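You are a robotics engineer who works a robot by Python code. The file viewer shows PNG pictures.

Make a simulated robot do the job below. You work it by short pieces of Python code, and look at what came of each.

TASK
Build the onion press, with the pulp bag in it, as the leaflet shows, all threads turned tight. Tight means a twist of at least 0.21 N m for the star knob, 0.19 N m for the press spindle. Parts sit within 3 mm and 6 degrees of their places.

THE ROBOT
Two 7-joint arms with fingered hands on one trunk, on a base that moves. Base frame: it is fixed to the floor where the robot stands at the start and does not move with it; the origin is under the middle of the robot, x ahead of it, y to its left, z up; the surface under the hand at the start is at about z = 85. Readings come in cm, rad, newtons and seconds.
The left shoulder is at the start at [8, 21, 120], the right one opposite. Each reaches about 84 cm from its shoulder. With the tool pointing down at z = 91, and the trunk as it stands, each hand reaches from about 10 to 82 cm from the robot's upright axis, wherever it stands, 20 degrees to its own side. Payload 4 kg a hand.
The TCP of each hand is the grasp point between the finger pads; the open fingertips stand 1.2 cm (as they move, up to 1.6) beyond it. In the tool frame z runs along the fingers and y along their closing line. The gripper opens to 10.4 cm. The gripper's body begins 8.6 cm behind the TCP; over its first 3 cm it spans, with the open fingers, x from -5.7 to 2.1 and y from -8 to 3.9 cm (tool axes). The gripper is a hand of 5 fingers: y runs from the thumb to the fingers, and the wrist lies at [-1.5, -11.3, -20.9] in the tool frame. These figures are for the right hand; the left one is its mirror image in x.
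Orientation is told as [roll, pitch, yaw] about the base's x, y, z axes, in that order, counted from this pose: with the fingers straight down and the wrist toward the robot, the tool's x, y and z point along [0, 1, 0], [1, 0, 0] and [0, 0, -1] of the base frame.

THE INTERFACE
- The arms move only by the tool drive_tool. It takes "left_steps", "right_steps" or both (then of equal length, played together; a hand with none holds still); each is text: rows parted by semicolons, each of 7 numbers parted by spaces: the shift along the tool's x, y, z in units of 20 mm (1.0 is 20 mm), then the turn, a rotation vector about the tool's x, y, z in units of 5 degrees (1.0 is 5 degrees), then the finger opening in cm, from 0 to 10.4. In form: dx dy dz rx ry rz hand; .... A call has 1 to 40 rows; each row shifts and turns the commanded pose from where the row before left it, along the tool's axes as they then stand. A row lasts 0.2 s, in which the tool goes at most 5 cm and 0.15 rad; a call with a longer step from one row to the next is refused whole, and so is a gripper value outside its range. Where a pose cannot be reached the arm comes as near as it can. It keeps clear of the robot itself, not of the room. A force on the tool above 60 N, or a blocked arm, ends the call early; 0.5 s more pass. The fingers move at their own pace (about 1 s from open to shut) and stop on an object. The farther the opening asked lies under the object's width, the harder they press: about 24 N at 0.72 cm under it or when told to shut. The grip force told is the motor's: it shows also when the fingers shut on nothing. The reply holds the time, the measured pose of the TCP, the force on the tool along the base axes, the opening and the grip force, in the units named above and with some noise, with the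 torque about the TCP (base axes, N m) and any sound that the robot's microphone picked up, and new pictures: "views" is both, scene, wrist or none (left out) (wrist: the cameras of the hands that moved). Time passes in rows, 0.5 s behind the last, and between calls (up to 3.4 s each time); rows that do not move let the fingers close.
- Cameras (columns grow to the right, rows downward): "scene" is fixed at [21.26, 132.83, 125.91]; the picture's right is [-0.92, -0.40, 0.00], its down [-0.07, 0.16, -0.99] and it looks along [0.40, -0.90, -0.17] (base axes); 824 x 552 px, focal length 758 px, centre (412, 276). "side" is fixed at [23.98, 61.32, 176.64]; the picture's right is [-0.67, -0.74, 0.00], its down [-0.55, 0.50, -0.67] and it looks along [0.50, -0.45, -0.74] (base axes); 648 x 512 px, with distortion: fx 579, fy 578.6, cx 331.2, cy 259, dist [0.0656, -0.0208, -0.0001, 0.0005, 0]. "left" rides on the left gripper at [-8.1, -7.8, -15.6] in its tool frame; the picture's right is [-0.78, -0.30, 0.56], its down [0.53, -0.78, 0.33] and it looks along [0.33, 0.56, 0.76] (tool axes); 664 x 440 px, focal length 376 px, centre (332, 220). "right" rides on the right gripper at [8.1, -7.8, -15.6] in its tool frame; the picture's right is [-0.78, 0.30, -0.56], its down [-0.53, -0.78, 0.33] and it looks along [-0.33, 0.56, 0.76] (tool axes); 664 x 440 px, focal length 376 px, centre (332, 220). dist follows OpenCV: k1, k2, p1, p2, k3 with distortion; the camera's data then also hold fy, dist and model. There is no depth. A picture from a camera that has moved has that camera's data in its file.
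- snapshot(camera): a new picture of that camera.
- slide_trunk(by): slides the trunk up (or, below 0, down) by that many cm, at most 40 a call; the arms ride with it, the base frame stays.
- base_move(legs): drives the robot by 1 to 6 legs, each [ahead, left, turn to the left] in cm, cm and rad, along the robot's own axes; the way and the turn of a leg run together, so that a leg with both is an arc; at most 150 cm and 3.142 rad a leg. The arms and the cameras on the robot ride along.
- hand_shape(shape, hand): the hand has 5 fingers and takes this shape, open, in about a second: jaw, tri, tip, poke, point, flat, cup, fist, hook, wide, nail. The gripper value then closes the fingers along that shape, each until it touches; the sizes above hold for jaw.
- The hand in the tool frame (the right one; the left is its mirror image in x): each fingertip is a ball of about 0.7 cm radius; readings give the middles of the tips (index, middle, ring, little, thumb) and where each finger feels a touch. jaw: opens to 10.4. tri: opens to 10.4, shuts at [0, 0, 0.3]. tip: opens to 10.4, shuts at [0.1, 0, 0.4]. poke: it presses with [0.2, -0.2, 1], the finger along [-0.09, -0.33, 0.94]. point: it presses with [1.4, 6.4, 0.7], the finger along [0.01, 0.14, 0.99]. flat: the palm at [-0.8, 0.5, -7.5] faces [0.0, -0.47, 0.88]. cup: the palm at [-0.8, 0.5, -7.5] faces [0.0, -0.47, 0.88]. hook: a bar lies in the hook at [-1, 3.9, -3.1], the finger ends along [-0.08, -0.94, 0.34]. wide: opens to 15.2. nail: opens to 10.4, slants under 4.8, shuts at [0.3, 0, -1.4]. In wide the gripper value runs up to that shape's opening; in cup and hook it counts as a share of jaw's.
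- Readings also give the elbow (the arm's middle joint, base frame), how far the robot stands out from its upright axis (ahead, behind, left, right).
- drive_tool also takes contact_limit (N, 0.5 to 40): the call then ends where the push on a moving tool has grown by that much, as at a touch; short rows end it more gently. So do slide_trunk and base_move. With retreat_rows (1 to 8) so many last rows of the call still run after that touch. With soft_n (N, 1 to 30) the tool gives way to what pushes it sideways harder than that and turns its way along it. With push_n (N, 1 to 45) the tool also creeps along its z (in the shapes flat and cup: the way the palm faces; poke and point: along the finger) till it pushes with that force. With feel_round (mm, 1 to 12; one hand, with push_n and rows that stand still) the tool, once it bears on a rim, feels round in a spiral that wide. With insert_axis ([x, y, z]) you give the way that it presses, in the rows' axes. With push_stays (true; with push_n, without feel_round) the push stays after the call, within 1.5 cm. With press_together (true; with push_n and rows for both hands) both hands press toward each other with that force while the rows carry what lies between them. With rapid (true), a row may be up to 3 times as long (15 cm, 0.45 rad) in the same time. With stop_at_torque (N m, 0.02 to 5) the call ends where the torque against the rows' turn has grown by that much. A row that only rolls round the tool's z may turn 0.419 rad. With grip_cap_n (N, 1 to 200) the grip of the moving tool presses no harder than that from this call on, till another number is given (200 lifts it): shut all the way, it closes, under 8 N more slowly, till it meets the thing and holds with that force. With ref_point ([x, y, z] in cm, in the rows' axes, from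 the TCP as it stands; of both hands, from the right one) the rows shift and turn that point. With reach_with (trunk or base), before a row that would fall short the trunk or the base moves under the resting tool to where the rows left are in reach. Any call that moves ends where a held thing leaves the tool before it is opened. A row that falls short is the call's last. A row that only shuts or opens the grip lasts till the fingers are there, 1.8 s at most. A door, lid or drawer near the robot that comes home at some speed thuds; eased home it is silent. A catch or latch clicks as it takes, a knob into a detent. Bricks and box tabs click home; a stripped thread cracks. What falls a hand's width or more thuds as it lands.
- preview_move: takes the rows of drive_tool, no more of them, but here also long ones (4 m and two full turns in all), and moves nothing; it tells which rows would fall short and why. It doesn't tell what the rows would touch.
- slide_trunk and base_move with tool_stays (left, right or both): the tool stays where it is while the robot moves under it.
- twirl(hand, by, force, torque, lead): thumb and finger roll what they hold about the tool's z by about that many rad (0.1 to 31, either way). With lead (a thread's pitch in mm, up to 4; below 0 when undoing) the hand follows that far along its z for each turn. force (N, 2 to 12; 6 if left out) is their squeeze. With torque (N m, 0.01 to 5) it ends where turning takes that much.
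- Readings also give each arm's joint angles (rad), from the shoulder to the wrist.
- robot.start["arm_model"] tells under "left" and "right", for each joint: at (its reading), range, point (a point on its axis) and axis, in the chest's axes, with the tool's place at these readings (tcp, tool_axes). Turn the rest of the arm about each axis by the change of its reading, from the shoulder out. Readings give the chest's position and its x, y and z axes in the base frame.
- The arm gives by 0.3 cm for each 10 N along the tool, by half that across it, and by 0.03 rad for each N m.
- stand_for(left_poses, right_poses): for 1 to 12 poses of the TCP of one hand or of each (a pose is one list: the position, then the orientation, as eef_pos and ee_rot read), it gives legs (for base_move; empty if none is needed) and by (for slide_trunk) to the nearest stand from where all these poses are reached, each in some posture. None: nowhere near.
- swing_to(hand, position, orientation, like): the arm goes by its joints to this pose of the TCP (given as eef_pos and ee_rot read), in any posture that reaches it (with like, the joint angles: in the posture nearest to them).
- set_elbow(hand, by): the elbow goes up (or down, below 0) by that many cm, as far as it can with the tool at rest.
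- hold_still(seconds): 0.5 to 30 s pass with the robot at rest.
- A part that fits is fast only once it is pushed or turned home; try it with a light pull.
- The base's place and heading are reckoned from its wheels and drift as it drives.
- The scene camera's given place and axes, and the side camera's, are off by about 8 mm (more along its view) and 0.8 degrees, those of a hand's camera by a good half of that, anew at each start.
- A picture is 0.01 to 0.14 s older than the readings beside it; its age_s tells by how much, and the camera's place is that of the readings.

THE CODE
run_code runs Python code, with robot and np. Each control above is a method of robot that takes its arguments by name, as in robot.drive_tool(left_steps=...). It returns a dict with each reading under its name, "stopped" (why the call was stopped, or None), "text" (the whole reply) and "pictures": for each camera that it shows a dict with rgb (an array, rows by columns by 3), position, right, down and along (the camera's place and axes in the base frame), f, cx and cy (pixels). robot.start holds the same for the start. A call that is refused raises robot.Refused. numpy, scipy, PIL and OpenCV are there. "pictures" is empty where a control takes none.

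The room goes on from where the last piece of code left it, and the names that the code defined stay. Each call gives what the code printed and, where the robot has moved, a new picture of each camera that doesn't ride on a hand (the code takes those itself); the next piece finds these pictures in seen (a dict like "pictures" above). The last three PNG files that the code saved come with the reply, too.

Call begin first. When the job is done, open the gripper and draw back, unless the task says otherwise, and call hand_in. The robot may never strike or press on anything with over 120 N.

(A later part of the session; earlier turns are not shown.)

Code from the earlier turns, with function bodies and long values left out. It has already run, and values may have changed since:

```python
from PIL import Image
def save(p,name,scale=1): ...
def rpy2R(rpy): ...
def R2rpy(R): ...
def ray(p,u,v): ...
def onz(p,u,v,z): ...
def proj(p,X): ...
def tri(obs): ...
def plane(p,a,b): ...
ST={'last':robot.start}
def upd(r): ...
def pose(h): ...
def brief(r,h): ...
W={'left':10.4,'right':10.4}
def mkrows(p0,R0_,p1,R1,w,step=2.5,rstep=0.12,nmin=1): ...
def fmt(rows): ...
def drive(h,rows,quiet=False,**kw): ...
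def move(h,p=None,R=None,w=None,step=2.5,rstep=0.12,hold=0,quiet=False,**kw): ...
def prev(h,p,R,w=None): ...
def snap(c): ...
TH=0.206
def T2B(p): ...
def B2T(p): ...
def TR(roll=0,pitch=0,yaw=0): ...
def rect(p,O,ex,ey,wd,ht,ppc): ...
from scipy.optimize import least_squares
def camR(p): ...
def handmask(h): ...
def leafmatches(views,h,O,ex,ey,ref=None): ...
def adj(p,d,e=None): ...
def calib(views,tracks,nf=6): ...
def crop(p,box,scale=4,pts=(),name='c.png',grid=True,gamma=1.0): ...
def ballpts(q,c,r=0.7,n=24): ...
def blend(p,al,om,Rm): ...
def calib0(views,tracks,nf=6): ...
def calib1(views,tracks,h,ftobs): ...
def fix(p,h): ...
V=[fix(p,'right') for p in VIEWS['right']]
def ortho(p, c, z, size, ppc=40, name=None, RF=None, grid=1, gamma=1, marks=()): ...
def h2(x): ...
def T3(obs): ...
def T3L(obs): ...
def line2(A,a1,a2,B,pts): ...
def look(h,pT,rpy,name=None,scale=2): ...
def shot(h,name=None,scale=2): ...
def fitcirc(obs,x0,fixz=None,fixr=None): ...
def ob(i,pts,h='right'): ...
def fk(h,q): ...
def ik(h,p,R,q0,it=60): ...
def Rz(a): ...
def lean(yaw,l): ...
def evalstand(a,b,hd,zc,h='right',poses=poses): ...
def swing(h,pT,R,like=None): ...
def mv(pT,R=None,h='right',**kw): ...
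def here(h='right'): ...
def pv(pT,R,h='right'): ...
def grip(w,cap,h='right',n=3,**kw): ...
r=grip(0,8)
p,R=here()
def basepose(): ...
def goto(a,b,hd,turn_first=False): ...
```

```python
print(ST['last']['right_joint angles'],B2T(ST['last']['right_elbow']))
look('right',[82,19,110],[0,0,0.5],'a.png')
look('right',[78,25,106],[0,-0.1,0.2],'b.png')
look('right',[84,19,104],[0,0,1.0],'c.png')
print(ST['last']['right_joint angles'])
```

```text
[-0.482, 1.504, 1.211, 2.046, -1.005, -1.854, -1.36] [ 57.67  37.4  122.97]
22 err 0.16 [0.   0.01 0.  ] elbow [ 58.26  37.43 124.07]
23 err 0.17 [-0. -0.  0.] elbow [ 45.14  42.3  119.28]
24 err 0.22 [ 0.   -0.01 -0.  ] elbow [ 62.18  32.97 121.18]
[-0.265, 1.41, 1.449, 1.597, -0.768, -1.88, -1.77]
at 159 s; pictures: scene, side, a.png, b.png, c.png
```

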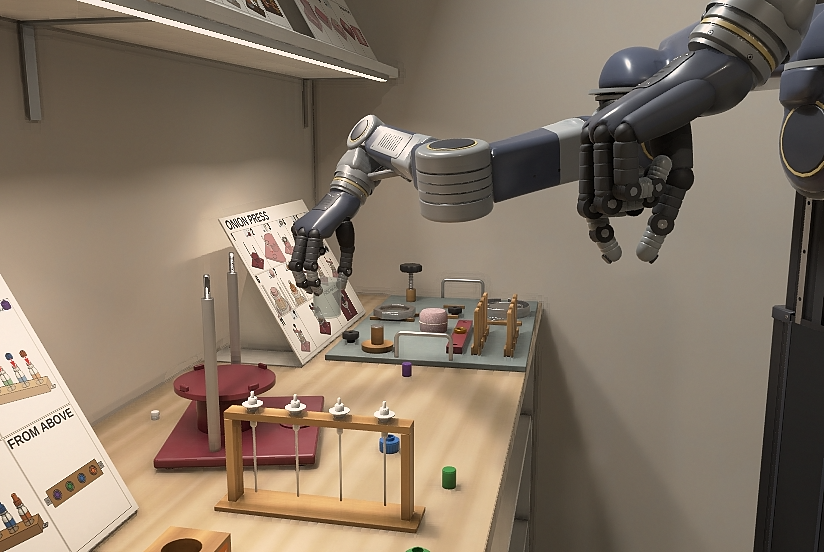

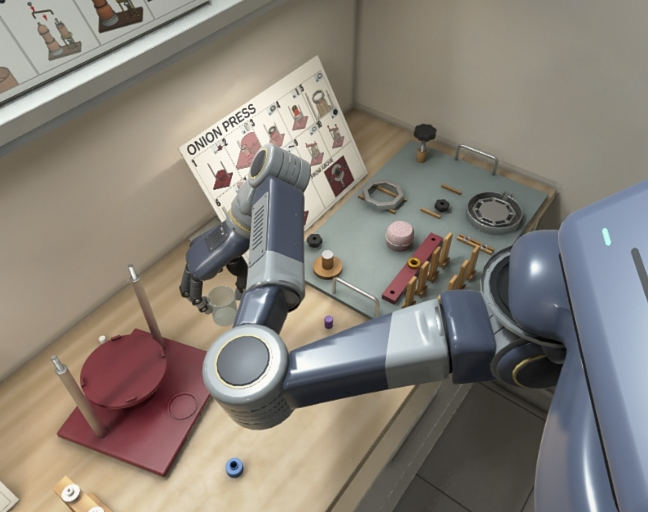

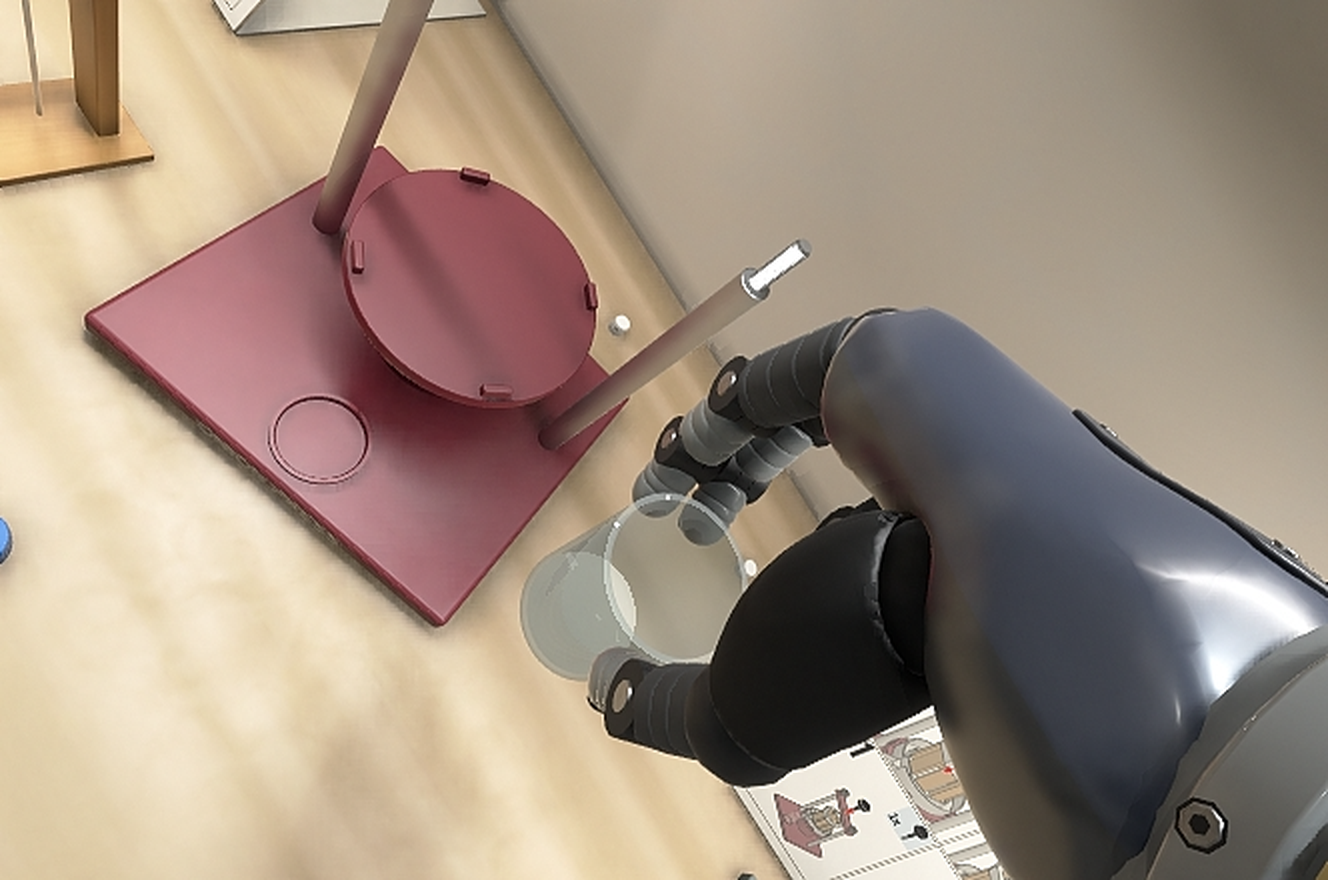

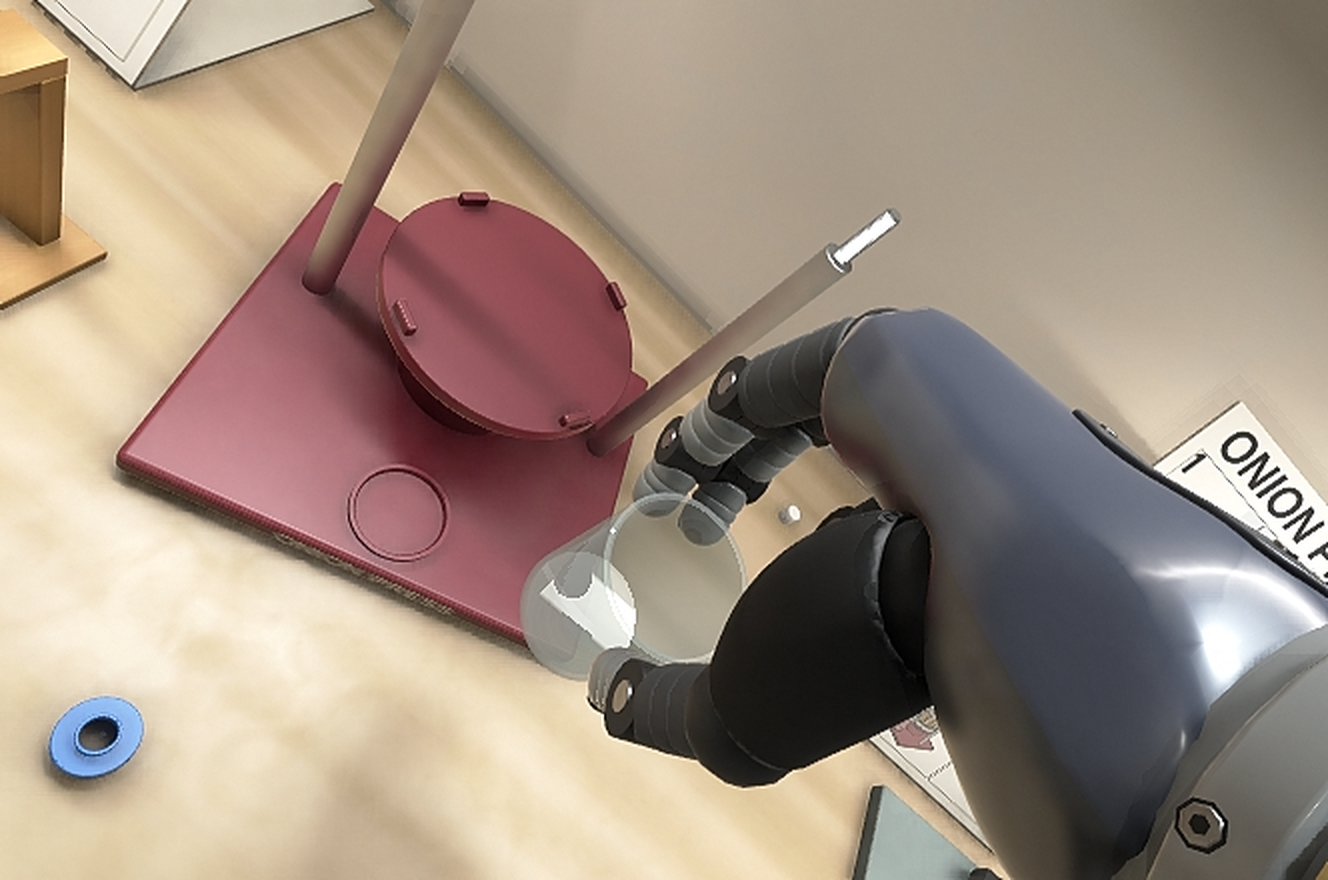

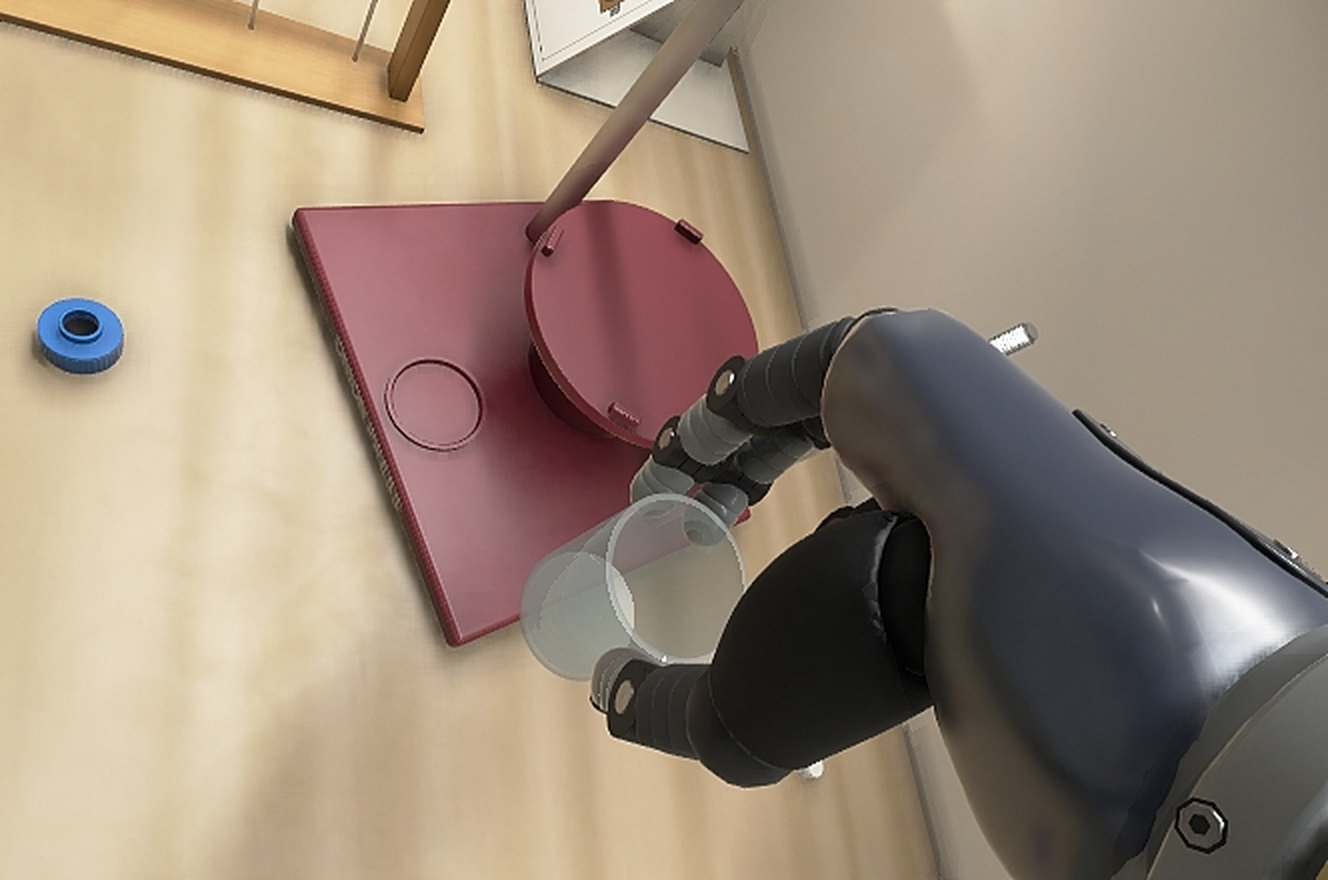

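```python
print('ring',fitcirc(ob(22,[(320,398),(367,438),(320,481),(271,440)])+ob(23,[(398,468),(447,512),(398,559),(350,512)])+ob(24,[(432,361),(481,405),(437,448),(388,403)]),[84.5,30.5,86.9,2.3]))
for n,o in dict(lugFL=[(22,358,255),(23,404,315),(24,552,239)],lugBL=[(22,475,174),(23,473,197),(24,690,229)],lugBR=[(22,592,295),(23,618,293)],lugFR=[(22,496,391),(23,574,419),(24,624,411)],rodRtop=[(22,803,246),(23,894,215),(24,1031,333)],rodRsh=[(22,754,284),(23,840,258)],cFL=[(22,86,319),(23,118,457),(24,296,211)],cFR=[(22,441,622),(24,456,643)]).items(): print(n,T3(o))
print('disc',fitcirc(ob(22,[(430,170),(560,230),(597,330),(520,403),(400,368),(345,260)])+ob(23,[(440,198),(560,224),(633,350),(540,436),(420,375),(381,270)])+ob(24,[(610,201),(745,300),(530,290),(570,385)]),[93.7,33,93.3,6.7]))
def onzT(q,u,v,zt):
    o,d=ray(q,u,v);o=q['R'].T@(o-q['tcp']);d=q['R'].T@d;return o+d*(zt-o[2])/d[2]
def fitT(q,pts,zt,r=None):
    X=np.array([onzT(q,*h2(p),zt)[:2] for p in pts])
    s=least_squares(lambda x:np.linalg.norm(X-x[:2],axis=1)-(x[2] if r is None else r),[0,0,2]);return s.x,np.abs(s.fun).max().round(3)
print('glass top in tool',fitT(V[24],[(668,494),(608,575),(645,650),(743,570),(720,520),(625,515)],-1.0))
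print('glass bottom in tool',fitT(V[24],[(521,608),(530,575),(535,655),(578,680)],4.9))
print(fitT(V[22],[(668,494),(605,575),(645,651),(744,570),(720,520),(622,515)],-1.0))
pv([84.5,30.5,100],lean(1.6,0));pv([84.5,30.5,92],lean(1.6,0))
```

```text
ring (array([84.66, 30.96, 86.65,  2.32]), np.float64(0.115))
lugFL (array([88.43, 36.77, 93.6 ]), [0.06, 0.02, 0.08])
lugBL (array([97.07, 39.2 , 93.7 ]), [0.04, 0.02, 0.02])
lugBR (array([99.35, 30.46, 93.97]), [0.02, 0.02])
lugFR (array([90.63, 28.02, 93.79]), [0.08, 0.06, 0.04])
rodRtop (array([ 96.36,  25.02, 109.4 ]), [0.09, 0.03, 0.07])
rodRsh (array([ 95.96,  25.05, 106.7 ]), [0.01, 0.01])
cFL (array([78.72, 40.84, 86.27]), [0.06, 0.02, 0.05])
cFR (array([85.2 , 19.56, 84.95]), [0.09, 0.09])
disc (array([93.96, 33.51, 93.19,  6.95]), np.float64(0.387))
glass top in tool (array([ 0.01, -0.18,  2.12]), np.float64(0.035))
glass bottom in tool (array([-0.27, -0.  ,  2.04]), np.float64(0.007))
(array([ 0.06, -0.21,  2.15]), np.float64(0.015))
every row is in reach
right fingertips at the last pose, as now bent (base frame): [[75.2, 49.2, 99.4], [76.9, 49.7, 99.4], [79.1, 47.3, 106.5], [80.3, 47.4, 106.8], [77.2, 44.5, 99.6]]
every row is in reach
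right fingertips at the last pose, as now bent (base frame): [[75.2, 49.1, 91.4], [76.9, 49.7, 91.4], [79.1, 47.3, 98.5], [80.3, 47.4, 98.8], [77.2, 44.5, 91.6]]
at 159 s; pictures: scene, side
```

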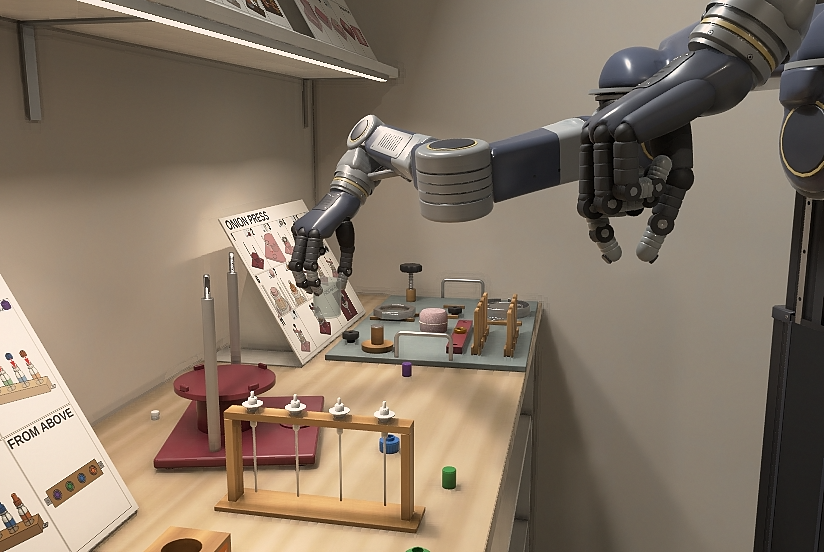

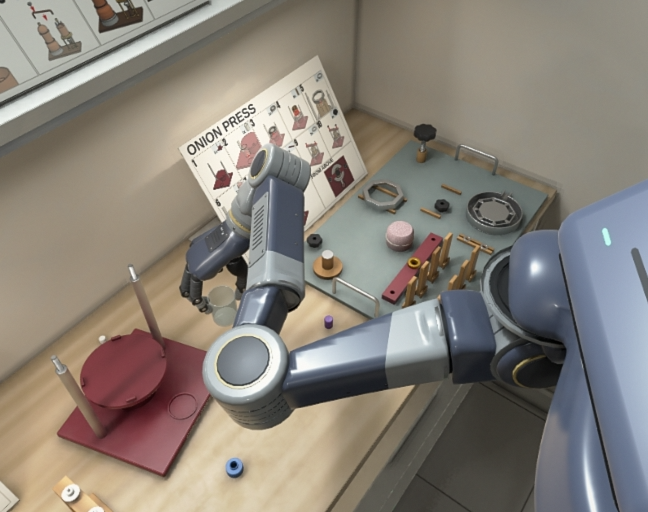

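```python
Rg=lean(1.6,0);og=np.array([0,-0.18,0])
ring=np.array([84.66,30.96,0])
mv(ring+[-1,-1,101]-Rg@og,Rg,quiet=True)
mv(ring+[0,0,94.5]-Rg@og,Rg,step=1,hold=1)
q=shot('right','a.png')
ortho(q,ring[:2],86.7,9,90,'b.png',marks=[ring[:2]+2.32*np.array([np.cos(t),np.sin(t)]) for t in np.linspace(0,6.28,37)]);print(B2T(q['tcp']+q['R']@[0,-0.18,4.9]))
```

```text
right pos [76.46 47.75 94.49] rot [-0.004, 0.009, 1.803] F [-0.4, -0.5, 0.1] T [0.04, -0.01, 0.01] w 3.54 g 7.6 stop None
   > right_touch: [[0.86, 1.83, 0.41], [-0.83, 1.93, 0.35], -, -, [0.0, -2.25, 0.29]]
   > right joints allow a turn about the tool's z of: [1.745, -1.396]
[84.65 30.88 89.64]
at 163 s; pictures: scene, side, a.png, b.png
```

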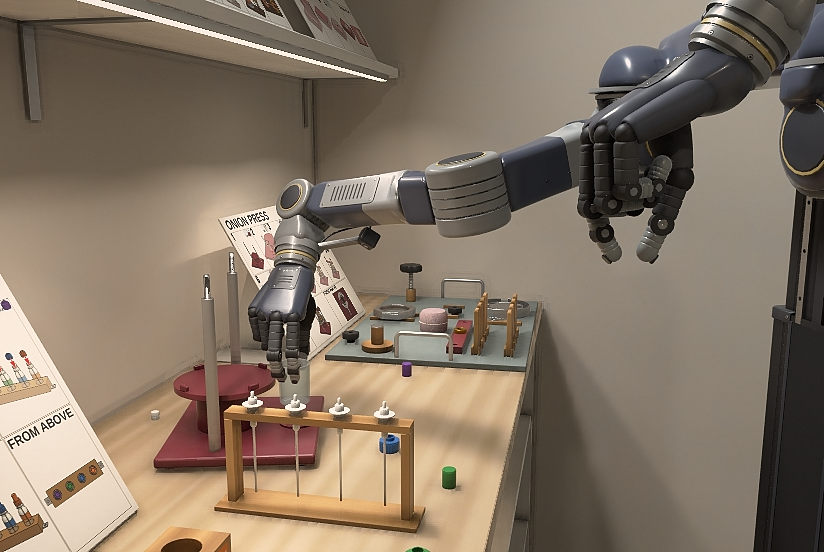

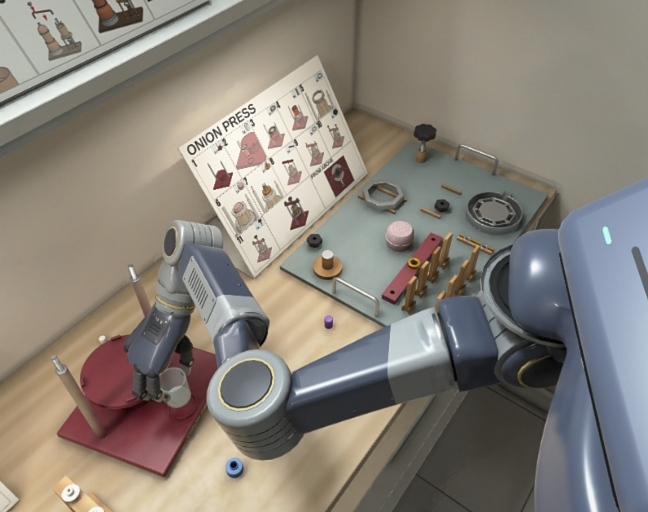

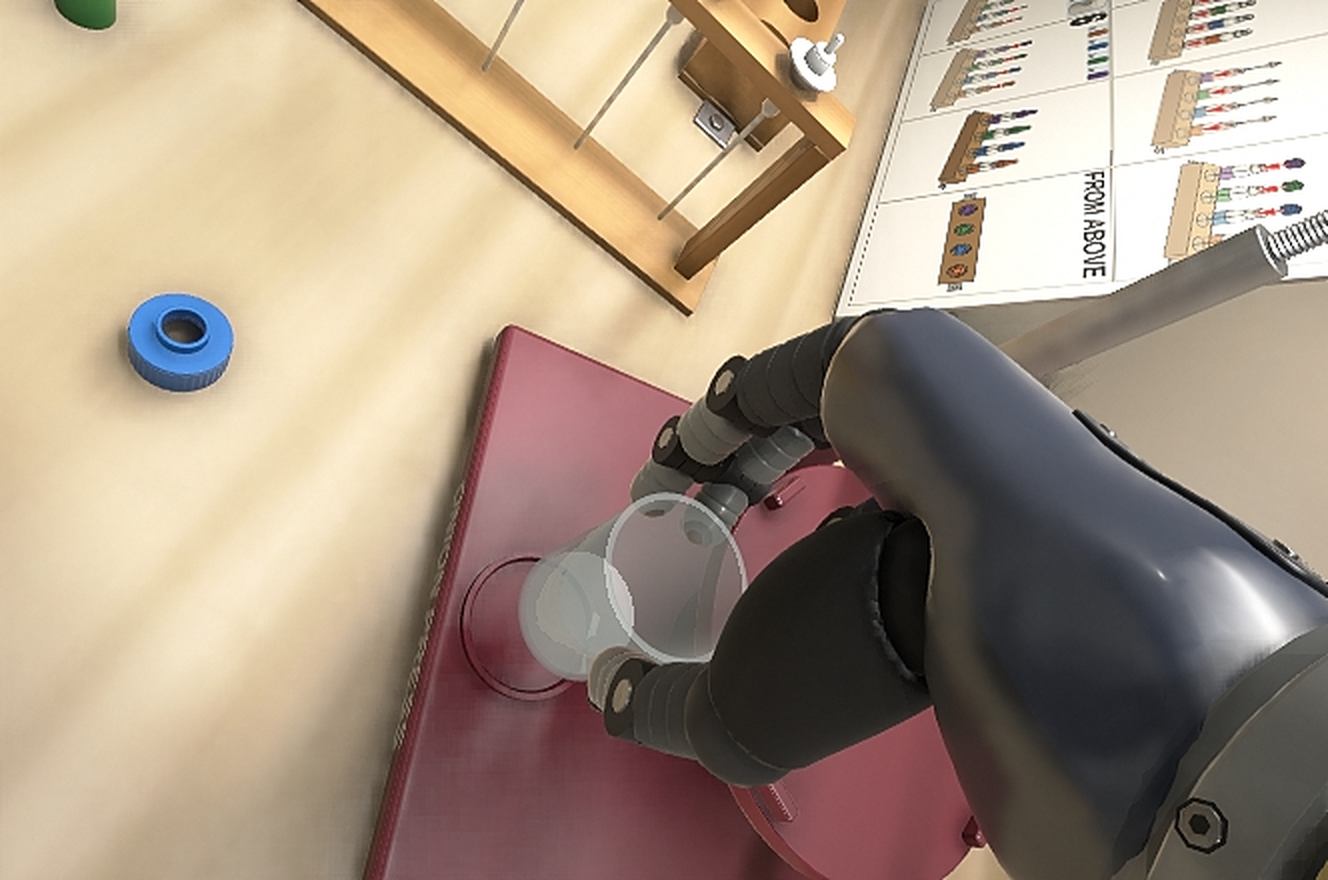

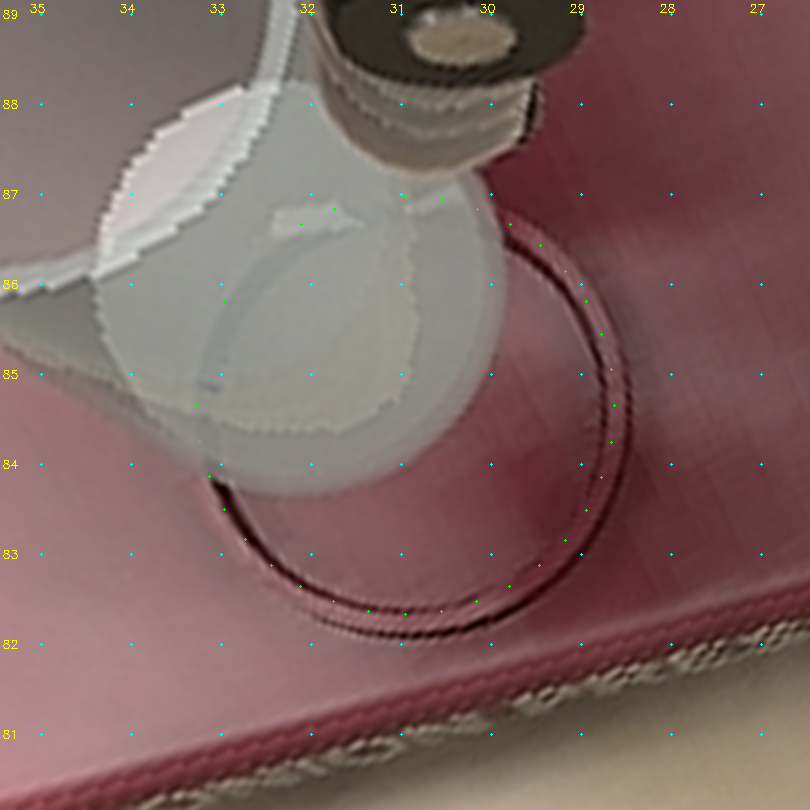

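```python
ring=np.array([84.58,30.92,0])
mv(ring+[0,0,92.3]-Rg@og,Rg,step=0.7,contact_limit=3,quiet=True)
q=shot('right');crop(q,(200,240,400,380),5,name='a.png')
mv(ring+[0,0,90.8]-Rg@og,Rg,step=0.1,contact_limit=2.5);print(here()[0])
q=shot('right');crop(q,(200,240,400,380),5,name='b.png');brief(ST['last'],'right')
```

```text
right pos [76.32 47.74 91.58] rot [0.001, -0.009, 1.808] F [-0.8, -0.2, 1.2] T [0.01, 0.02, 0.01] w 3.6 g 7.6 stop stopped in row 10 (right hand): the force on the tool changed by as much as was asked; the commanded pose now lies on the row's line, as far along as the tool got
   > right_touch: [[0.72, 1.9, 0.33], [-0.77, 1.91, 0.34], -, -, [-0.09, -2.19, 0.32]]
   > right joints allow a turn about the tool's z of: [1.745, -1.222]
   > stopped in row 10 (right hand): the force on the tool changed by as much as was asked; the commanded pose now lies on the row's line, as far along as the tool got
[84.47 31.12 91.58]
right pos [76.31 47.74 91.58] rot [-0.002, 0.003, 1.806] F [0.3, 0.8, 1.4] T [0.01, 0.0, 0.03] w 3.6 g 7.4 stop None
   > right_touch: [[0.69, 1.93, 0.3], [-0.78, 1.85, 0.3], -, -, [-0.12, -2.12, 0.27]]
at 168 s; pictures: scene, side, a.png, b.png
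```

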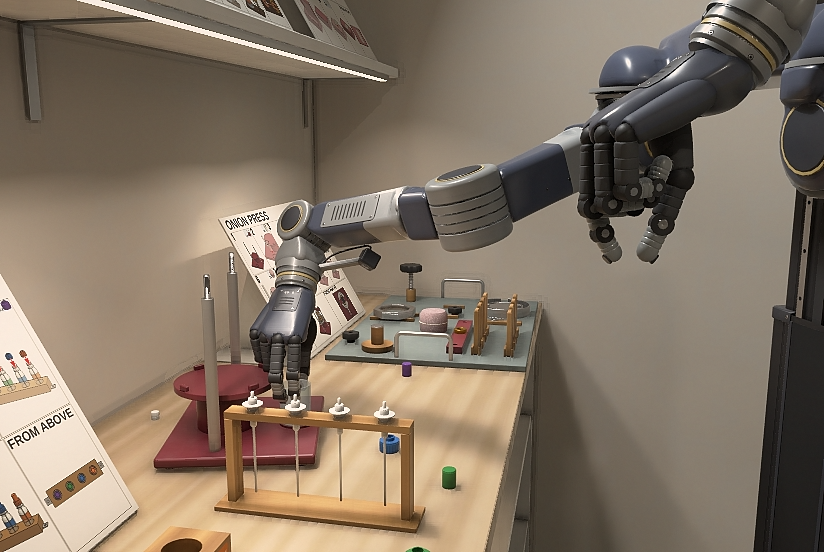

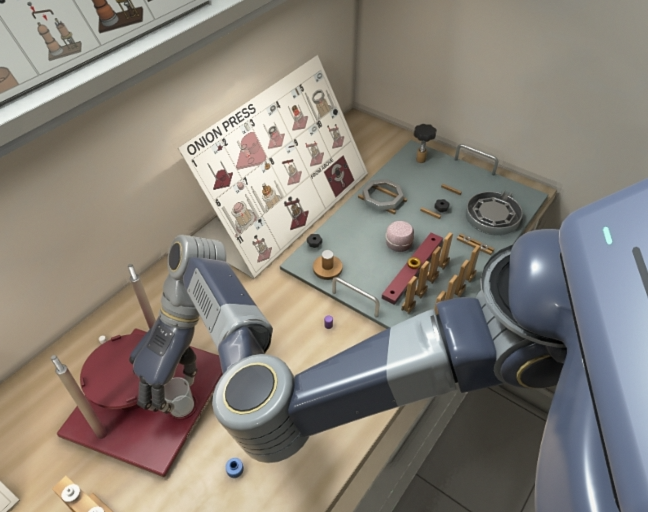

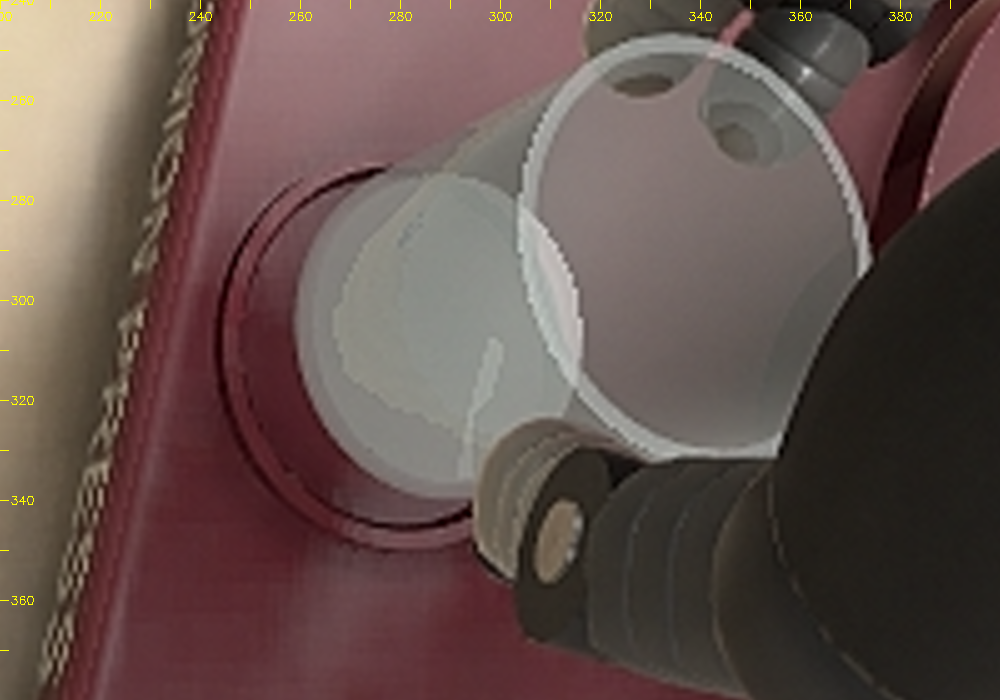

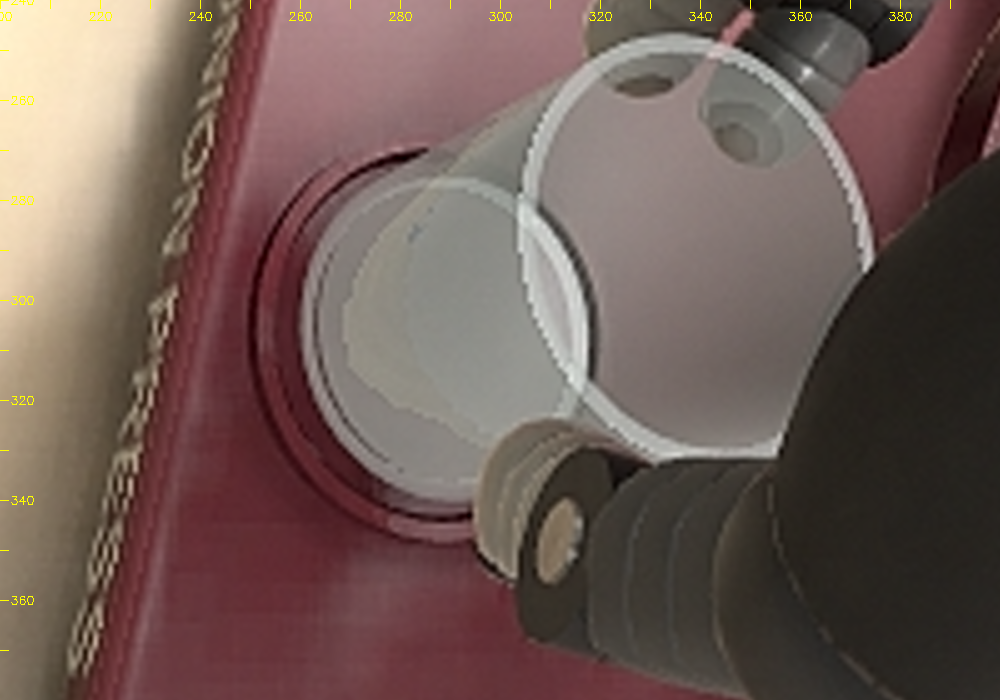

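```python
def tl(d,h='right',n=1,rot=(0,0,0),w=None,hold=0,quiet=False,**kw):
    w=W[h] if w is None else w
    return drive(h,[list(np.array(d)/n/2)+list(np.degrees(rot)/5/n)+[w]]*n+[[0,0,0,0,0,0,w]]*hold,quiet,**kw)
tl([0,0,-0.15],quiet=True);tl([0.13,-0.02,0],quiet=True)
tl([0,0,0.6],n=10,contact_limit=3.5);print(here()[0])
q=shot('right');crop(q,(200,240,400,380),5,name='b.png');brief(ST['last'],'right')
```

```text
right pos [76.35 47.77 91.58] rot [-0.002, 0.001, 1.806] F [1.5, -0.1, 1.4] T [0.0, -0.03, -0.02] w 3.56 g 8.3 stop stopped in row 6 (right hand): the force on the tool changed by as much as was asked; the commanded pose now lies on the row's line, as far along as the tool got
   > right_touch: [[0.65, 1.9, 0.4], [-0.76, 1.89, 0.35], -, -, [-0.1, -2.2, 0.31]]
   > right joints allow a turn about the tool's z of: [1.745, -1.396]
   > stopped in row 6 (right hand): the force on the tool changed by as much as was asked; the commanded pose now lies on the row's line, as far along as the tool got
[84.51 31.14 91.58]
right pos [76.35 47.77 91.58] rot [-0.002, 0.001, 1.806] F [0.0, 0.7, 1.7] T [0.02, 0.02, 0.0] w 3.56 g 8.0 stop None
   > right_touch: [[0.74, 1.89, 0.43], [-0.72, 1.9, 0.48], -, -, [-0.09, -2.14, 0.29]]
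at 171 s; pictures: scene, side, b.png
```

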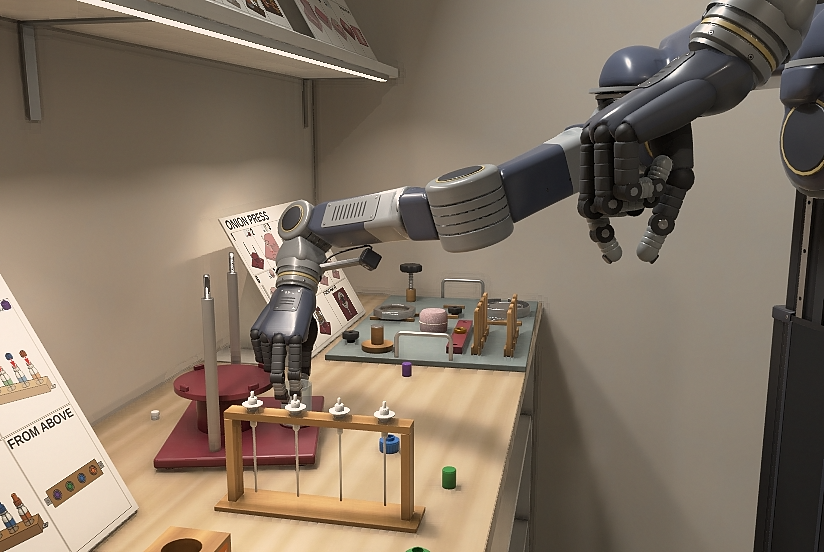

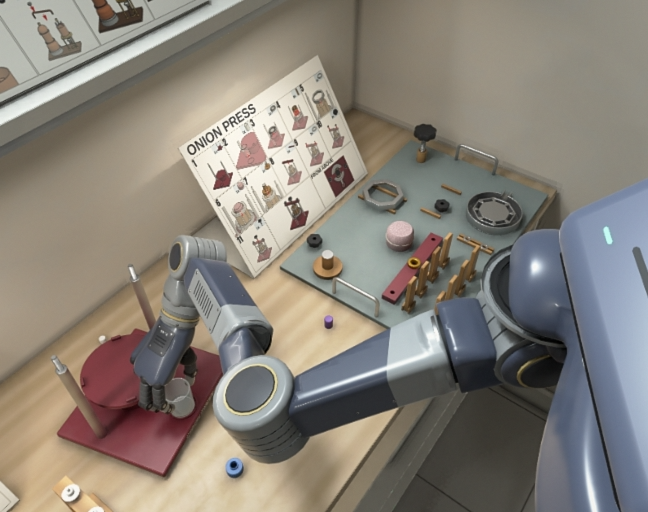

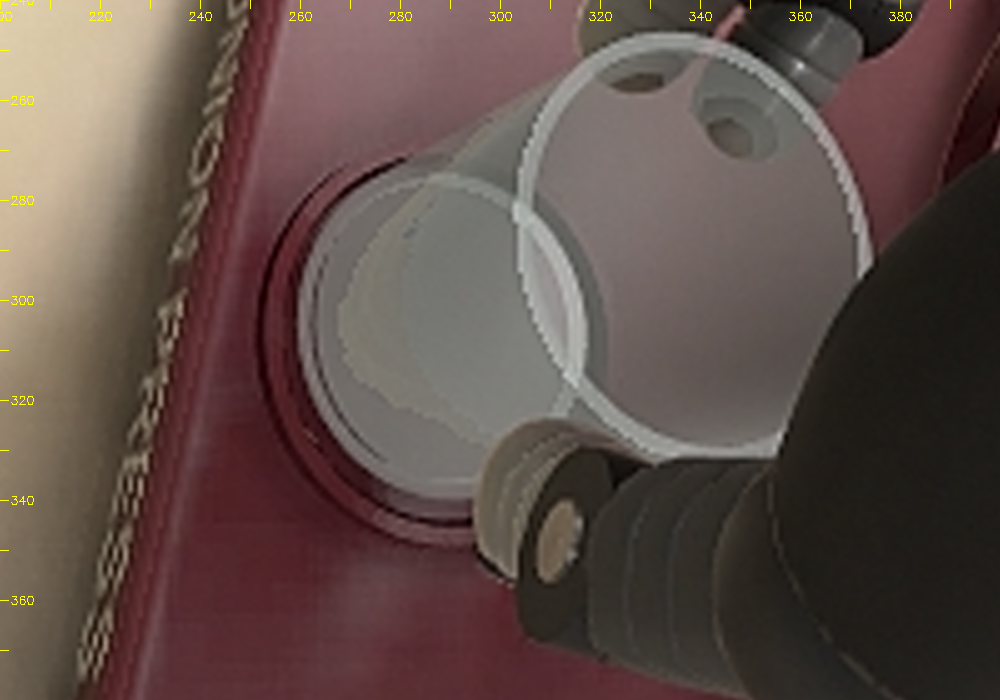

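```python
tl([0,0,0],w=5.6,hold=3,quiet=True)
tl([0,0,-6],n=6,quiet=True)
mv([82,24,106],lean(1.0,0),quiet=True)
look('right',[82,21,106],[0,0,0.6],'a.png')
q=V[-1]
Image.fromarray(np.hstack([ortho(q,ring[:2],86.6,9,70,None),ortho(q,ring[:2],92.55,9,70,None)])).save('b.png')
```

```text
29 err 0.25 [0.01 0.01 0.  ] elbow [ 56.94  38.26 124.56]
at 178 s; pictures: scene, side, a.png, b.png
```

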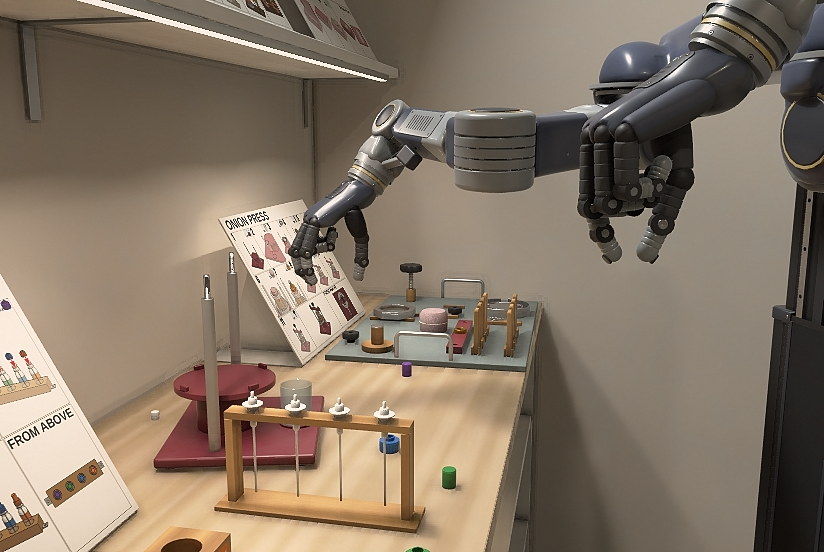

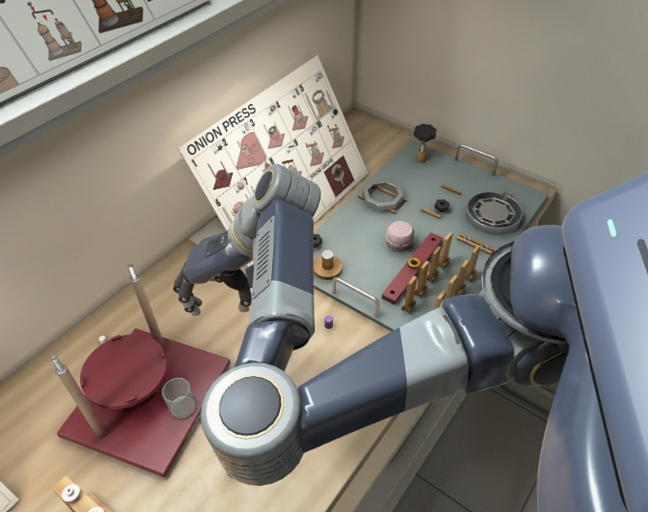

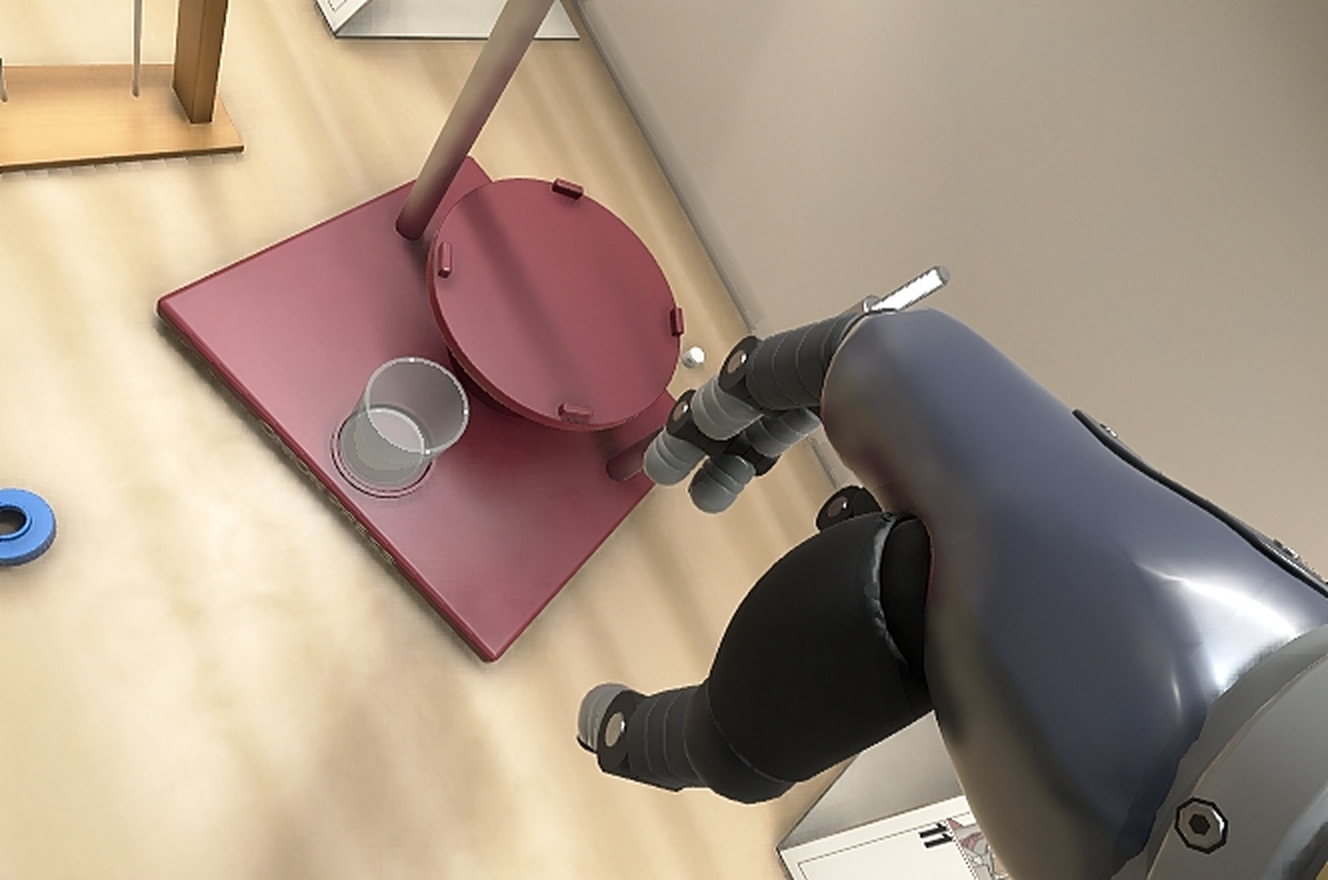

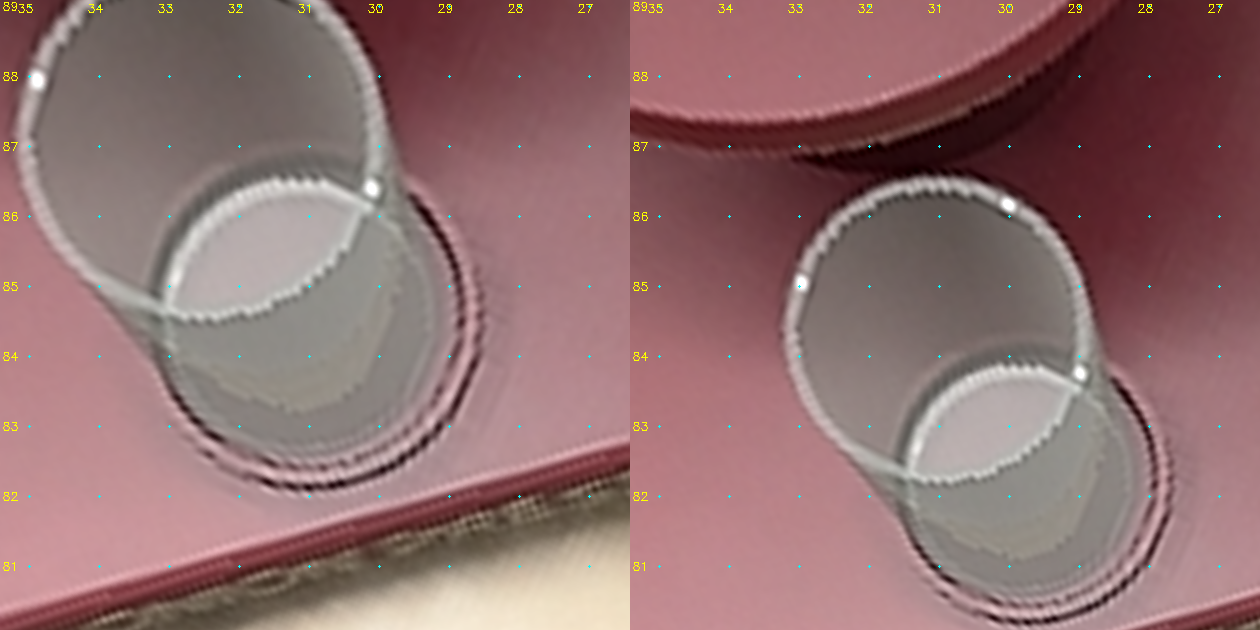

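```python
mv([72,8,108],lean(0.2,0),quiet=True)
r=upd(robot.hand_shape(shape='wide',hand='right'));W['right']=15.2;print(r['right_width'],r['right_fingertips'])
for w in (13.6,11.6):
    r=tl([0,0,0],w=w,hold=4,quiet=True);print(r['right_width'],r['right_fingertips'])
p=snap('scene');c=proj(p,pose('right')[0])[0];crop(p,(c[0]-80,c[1]-130,c[0]+110,c[1]+30),4,[c],'a.png',False)
pv([62.7,-43.7,95],lean(-0.2,0));pv([62.7,-43.7,87],lean(-0.2,0));print(ST['last']['right_joint angles'])
```

```text
14.81 [[0.61, 8.08, -1.37], [-1.04, 7.98, -1.04], [-2.79, 8.03, -1.37], [-4.69, 7.11, -2.99], [-0.11, -8.31, -1.32]]
13.7 [[0.59, 7.47, -0.8], [-1.12, 7.56, -0.64], [-2.71, 7.64, -1.0], [-4.38, 7.24, -3.06], [-0.03, -7.58, -0.83]]
11.63 [[0.52, 6.36, 0.01], [-1.11, 6.49, 0.15], [-2.62, 6.68, -0.36], [-4.28, 6.32, -2.25], [-0.04, -6.52, -0.29]]
every row is in reach
right fingertips at the last pose, as now bent (base frame): [[76.8, -29.4, 94.9], [76.9, -31.1, 94.8], [77.0, -32.7, 95.2], [76.7, -34.3, 97.2], [63.9, -30.1, 95.1]]
right hand would fall short: row 6 (row 6: joint 4 at its end (1 is at the shoulder); short by 0.7 cm and 0.0 rad; the last pose is in reach with the trunk moved by -5.0 cm; with reach_with the robot looks for a place from which the rows are in reach)
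right fingertips at the last pose, as now bent (base frame): [[76.8, -29.4, 86.9], [76.9, -31.1, 86.8], [77.0, -32.7, 87.2], [76.7, -34.3, 89.2], [63.9, -30.0, 87.1]]
[-0.297, 1.532, 1.445, 2.224, -0.965, -1.763, -1.627]
at 184 s; pictures: scene, side, a.png
```

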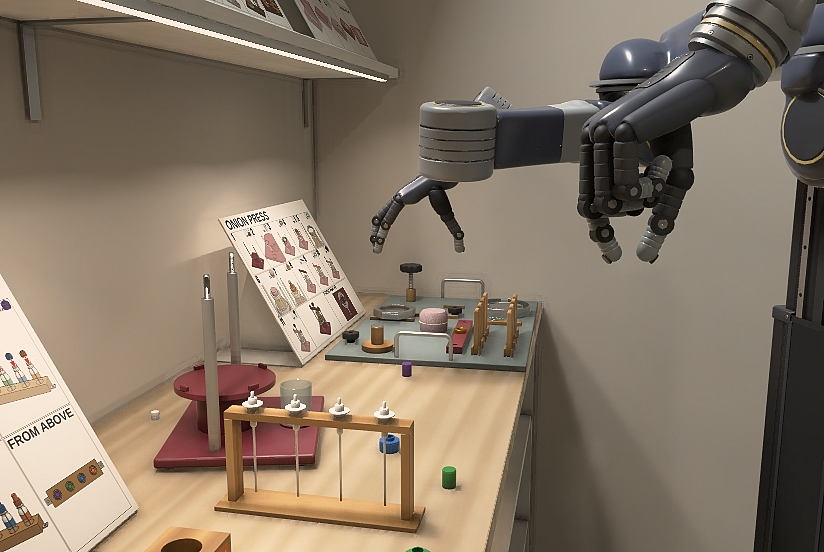

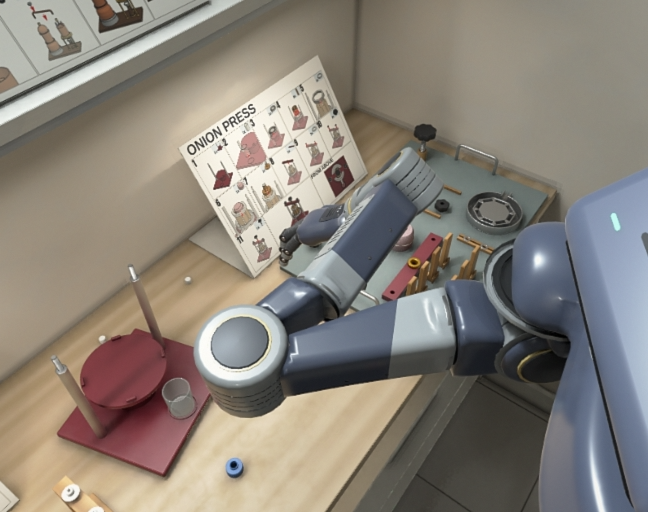

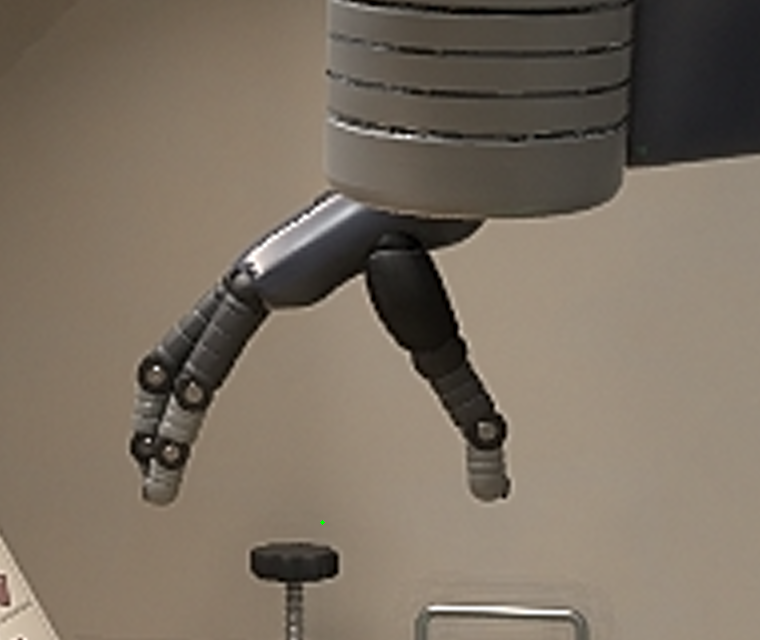

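```python
mv([72,5,110],lean(0.1,0),w=13.8,quiet=True)
goto(23,15,0.25)
print(here()[0])
mv([64,-30,104],lean(-0.2,0),quiet=True)
look('right',[62.7,-46,100],[0,0,-0.2],'a.png')
q=V[-1];ortho(q,(62.7,-43.7),88.3,16,60,'b.png');print(ST['last']['right_joint angles'])
```

```text
base [22.48 15.23  0.25] None ['robot x, y, heading: [18.89, 19.51, 0.46]', 'stands out: [43.7, 27.0, 57.5, 48.0]']
[ 66.36 -16.05 110.06]
30 err 0.19 [0. 0. 0.] elbow [ 62.17 -17.31 123.22]
[0.808, 1.466, 1.625, 1.325, -0.843, -1.58, -1.712]
at 193 s; pictures: scene, side, a.png, b.png
```

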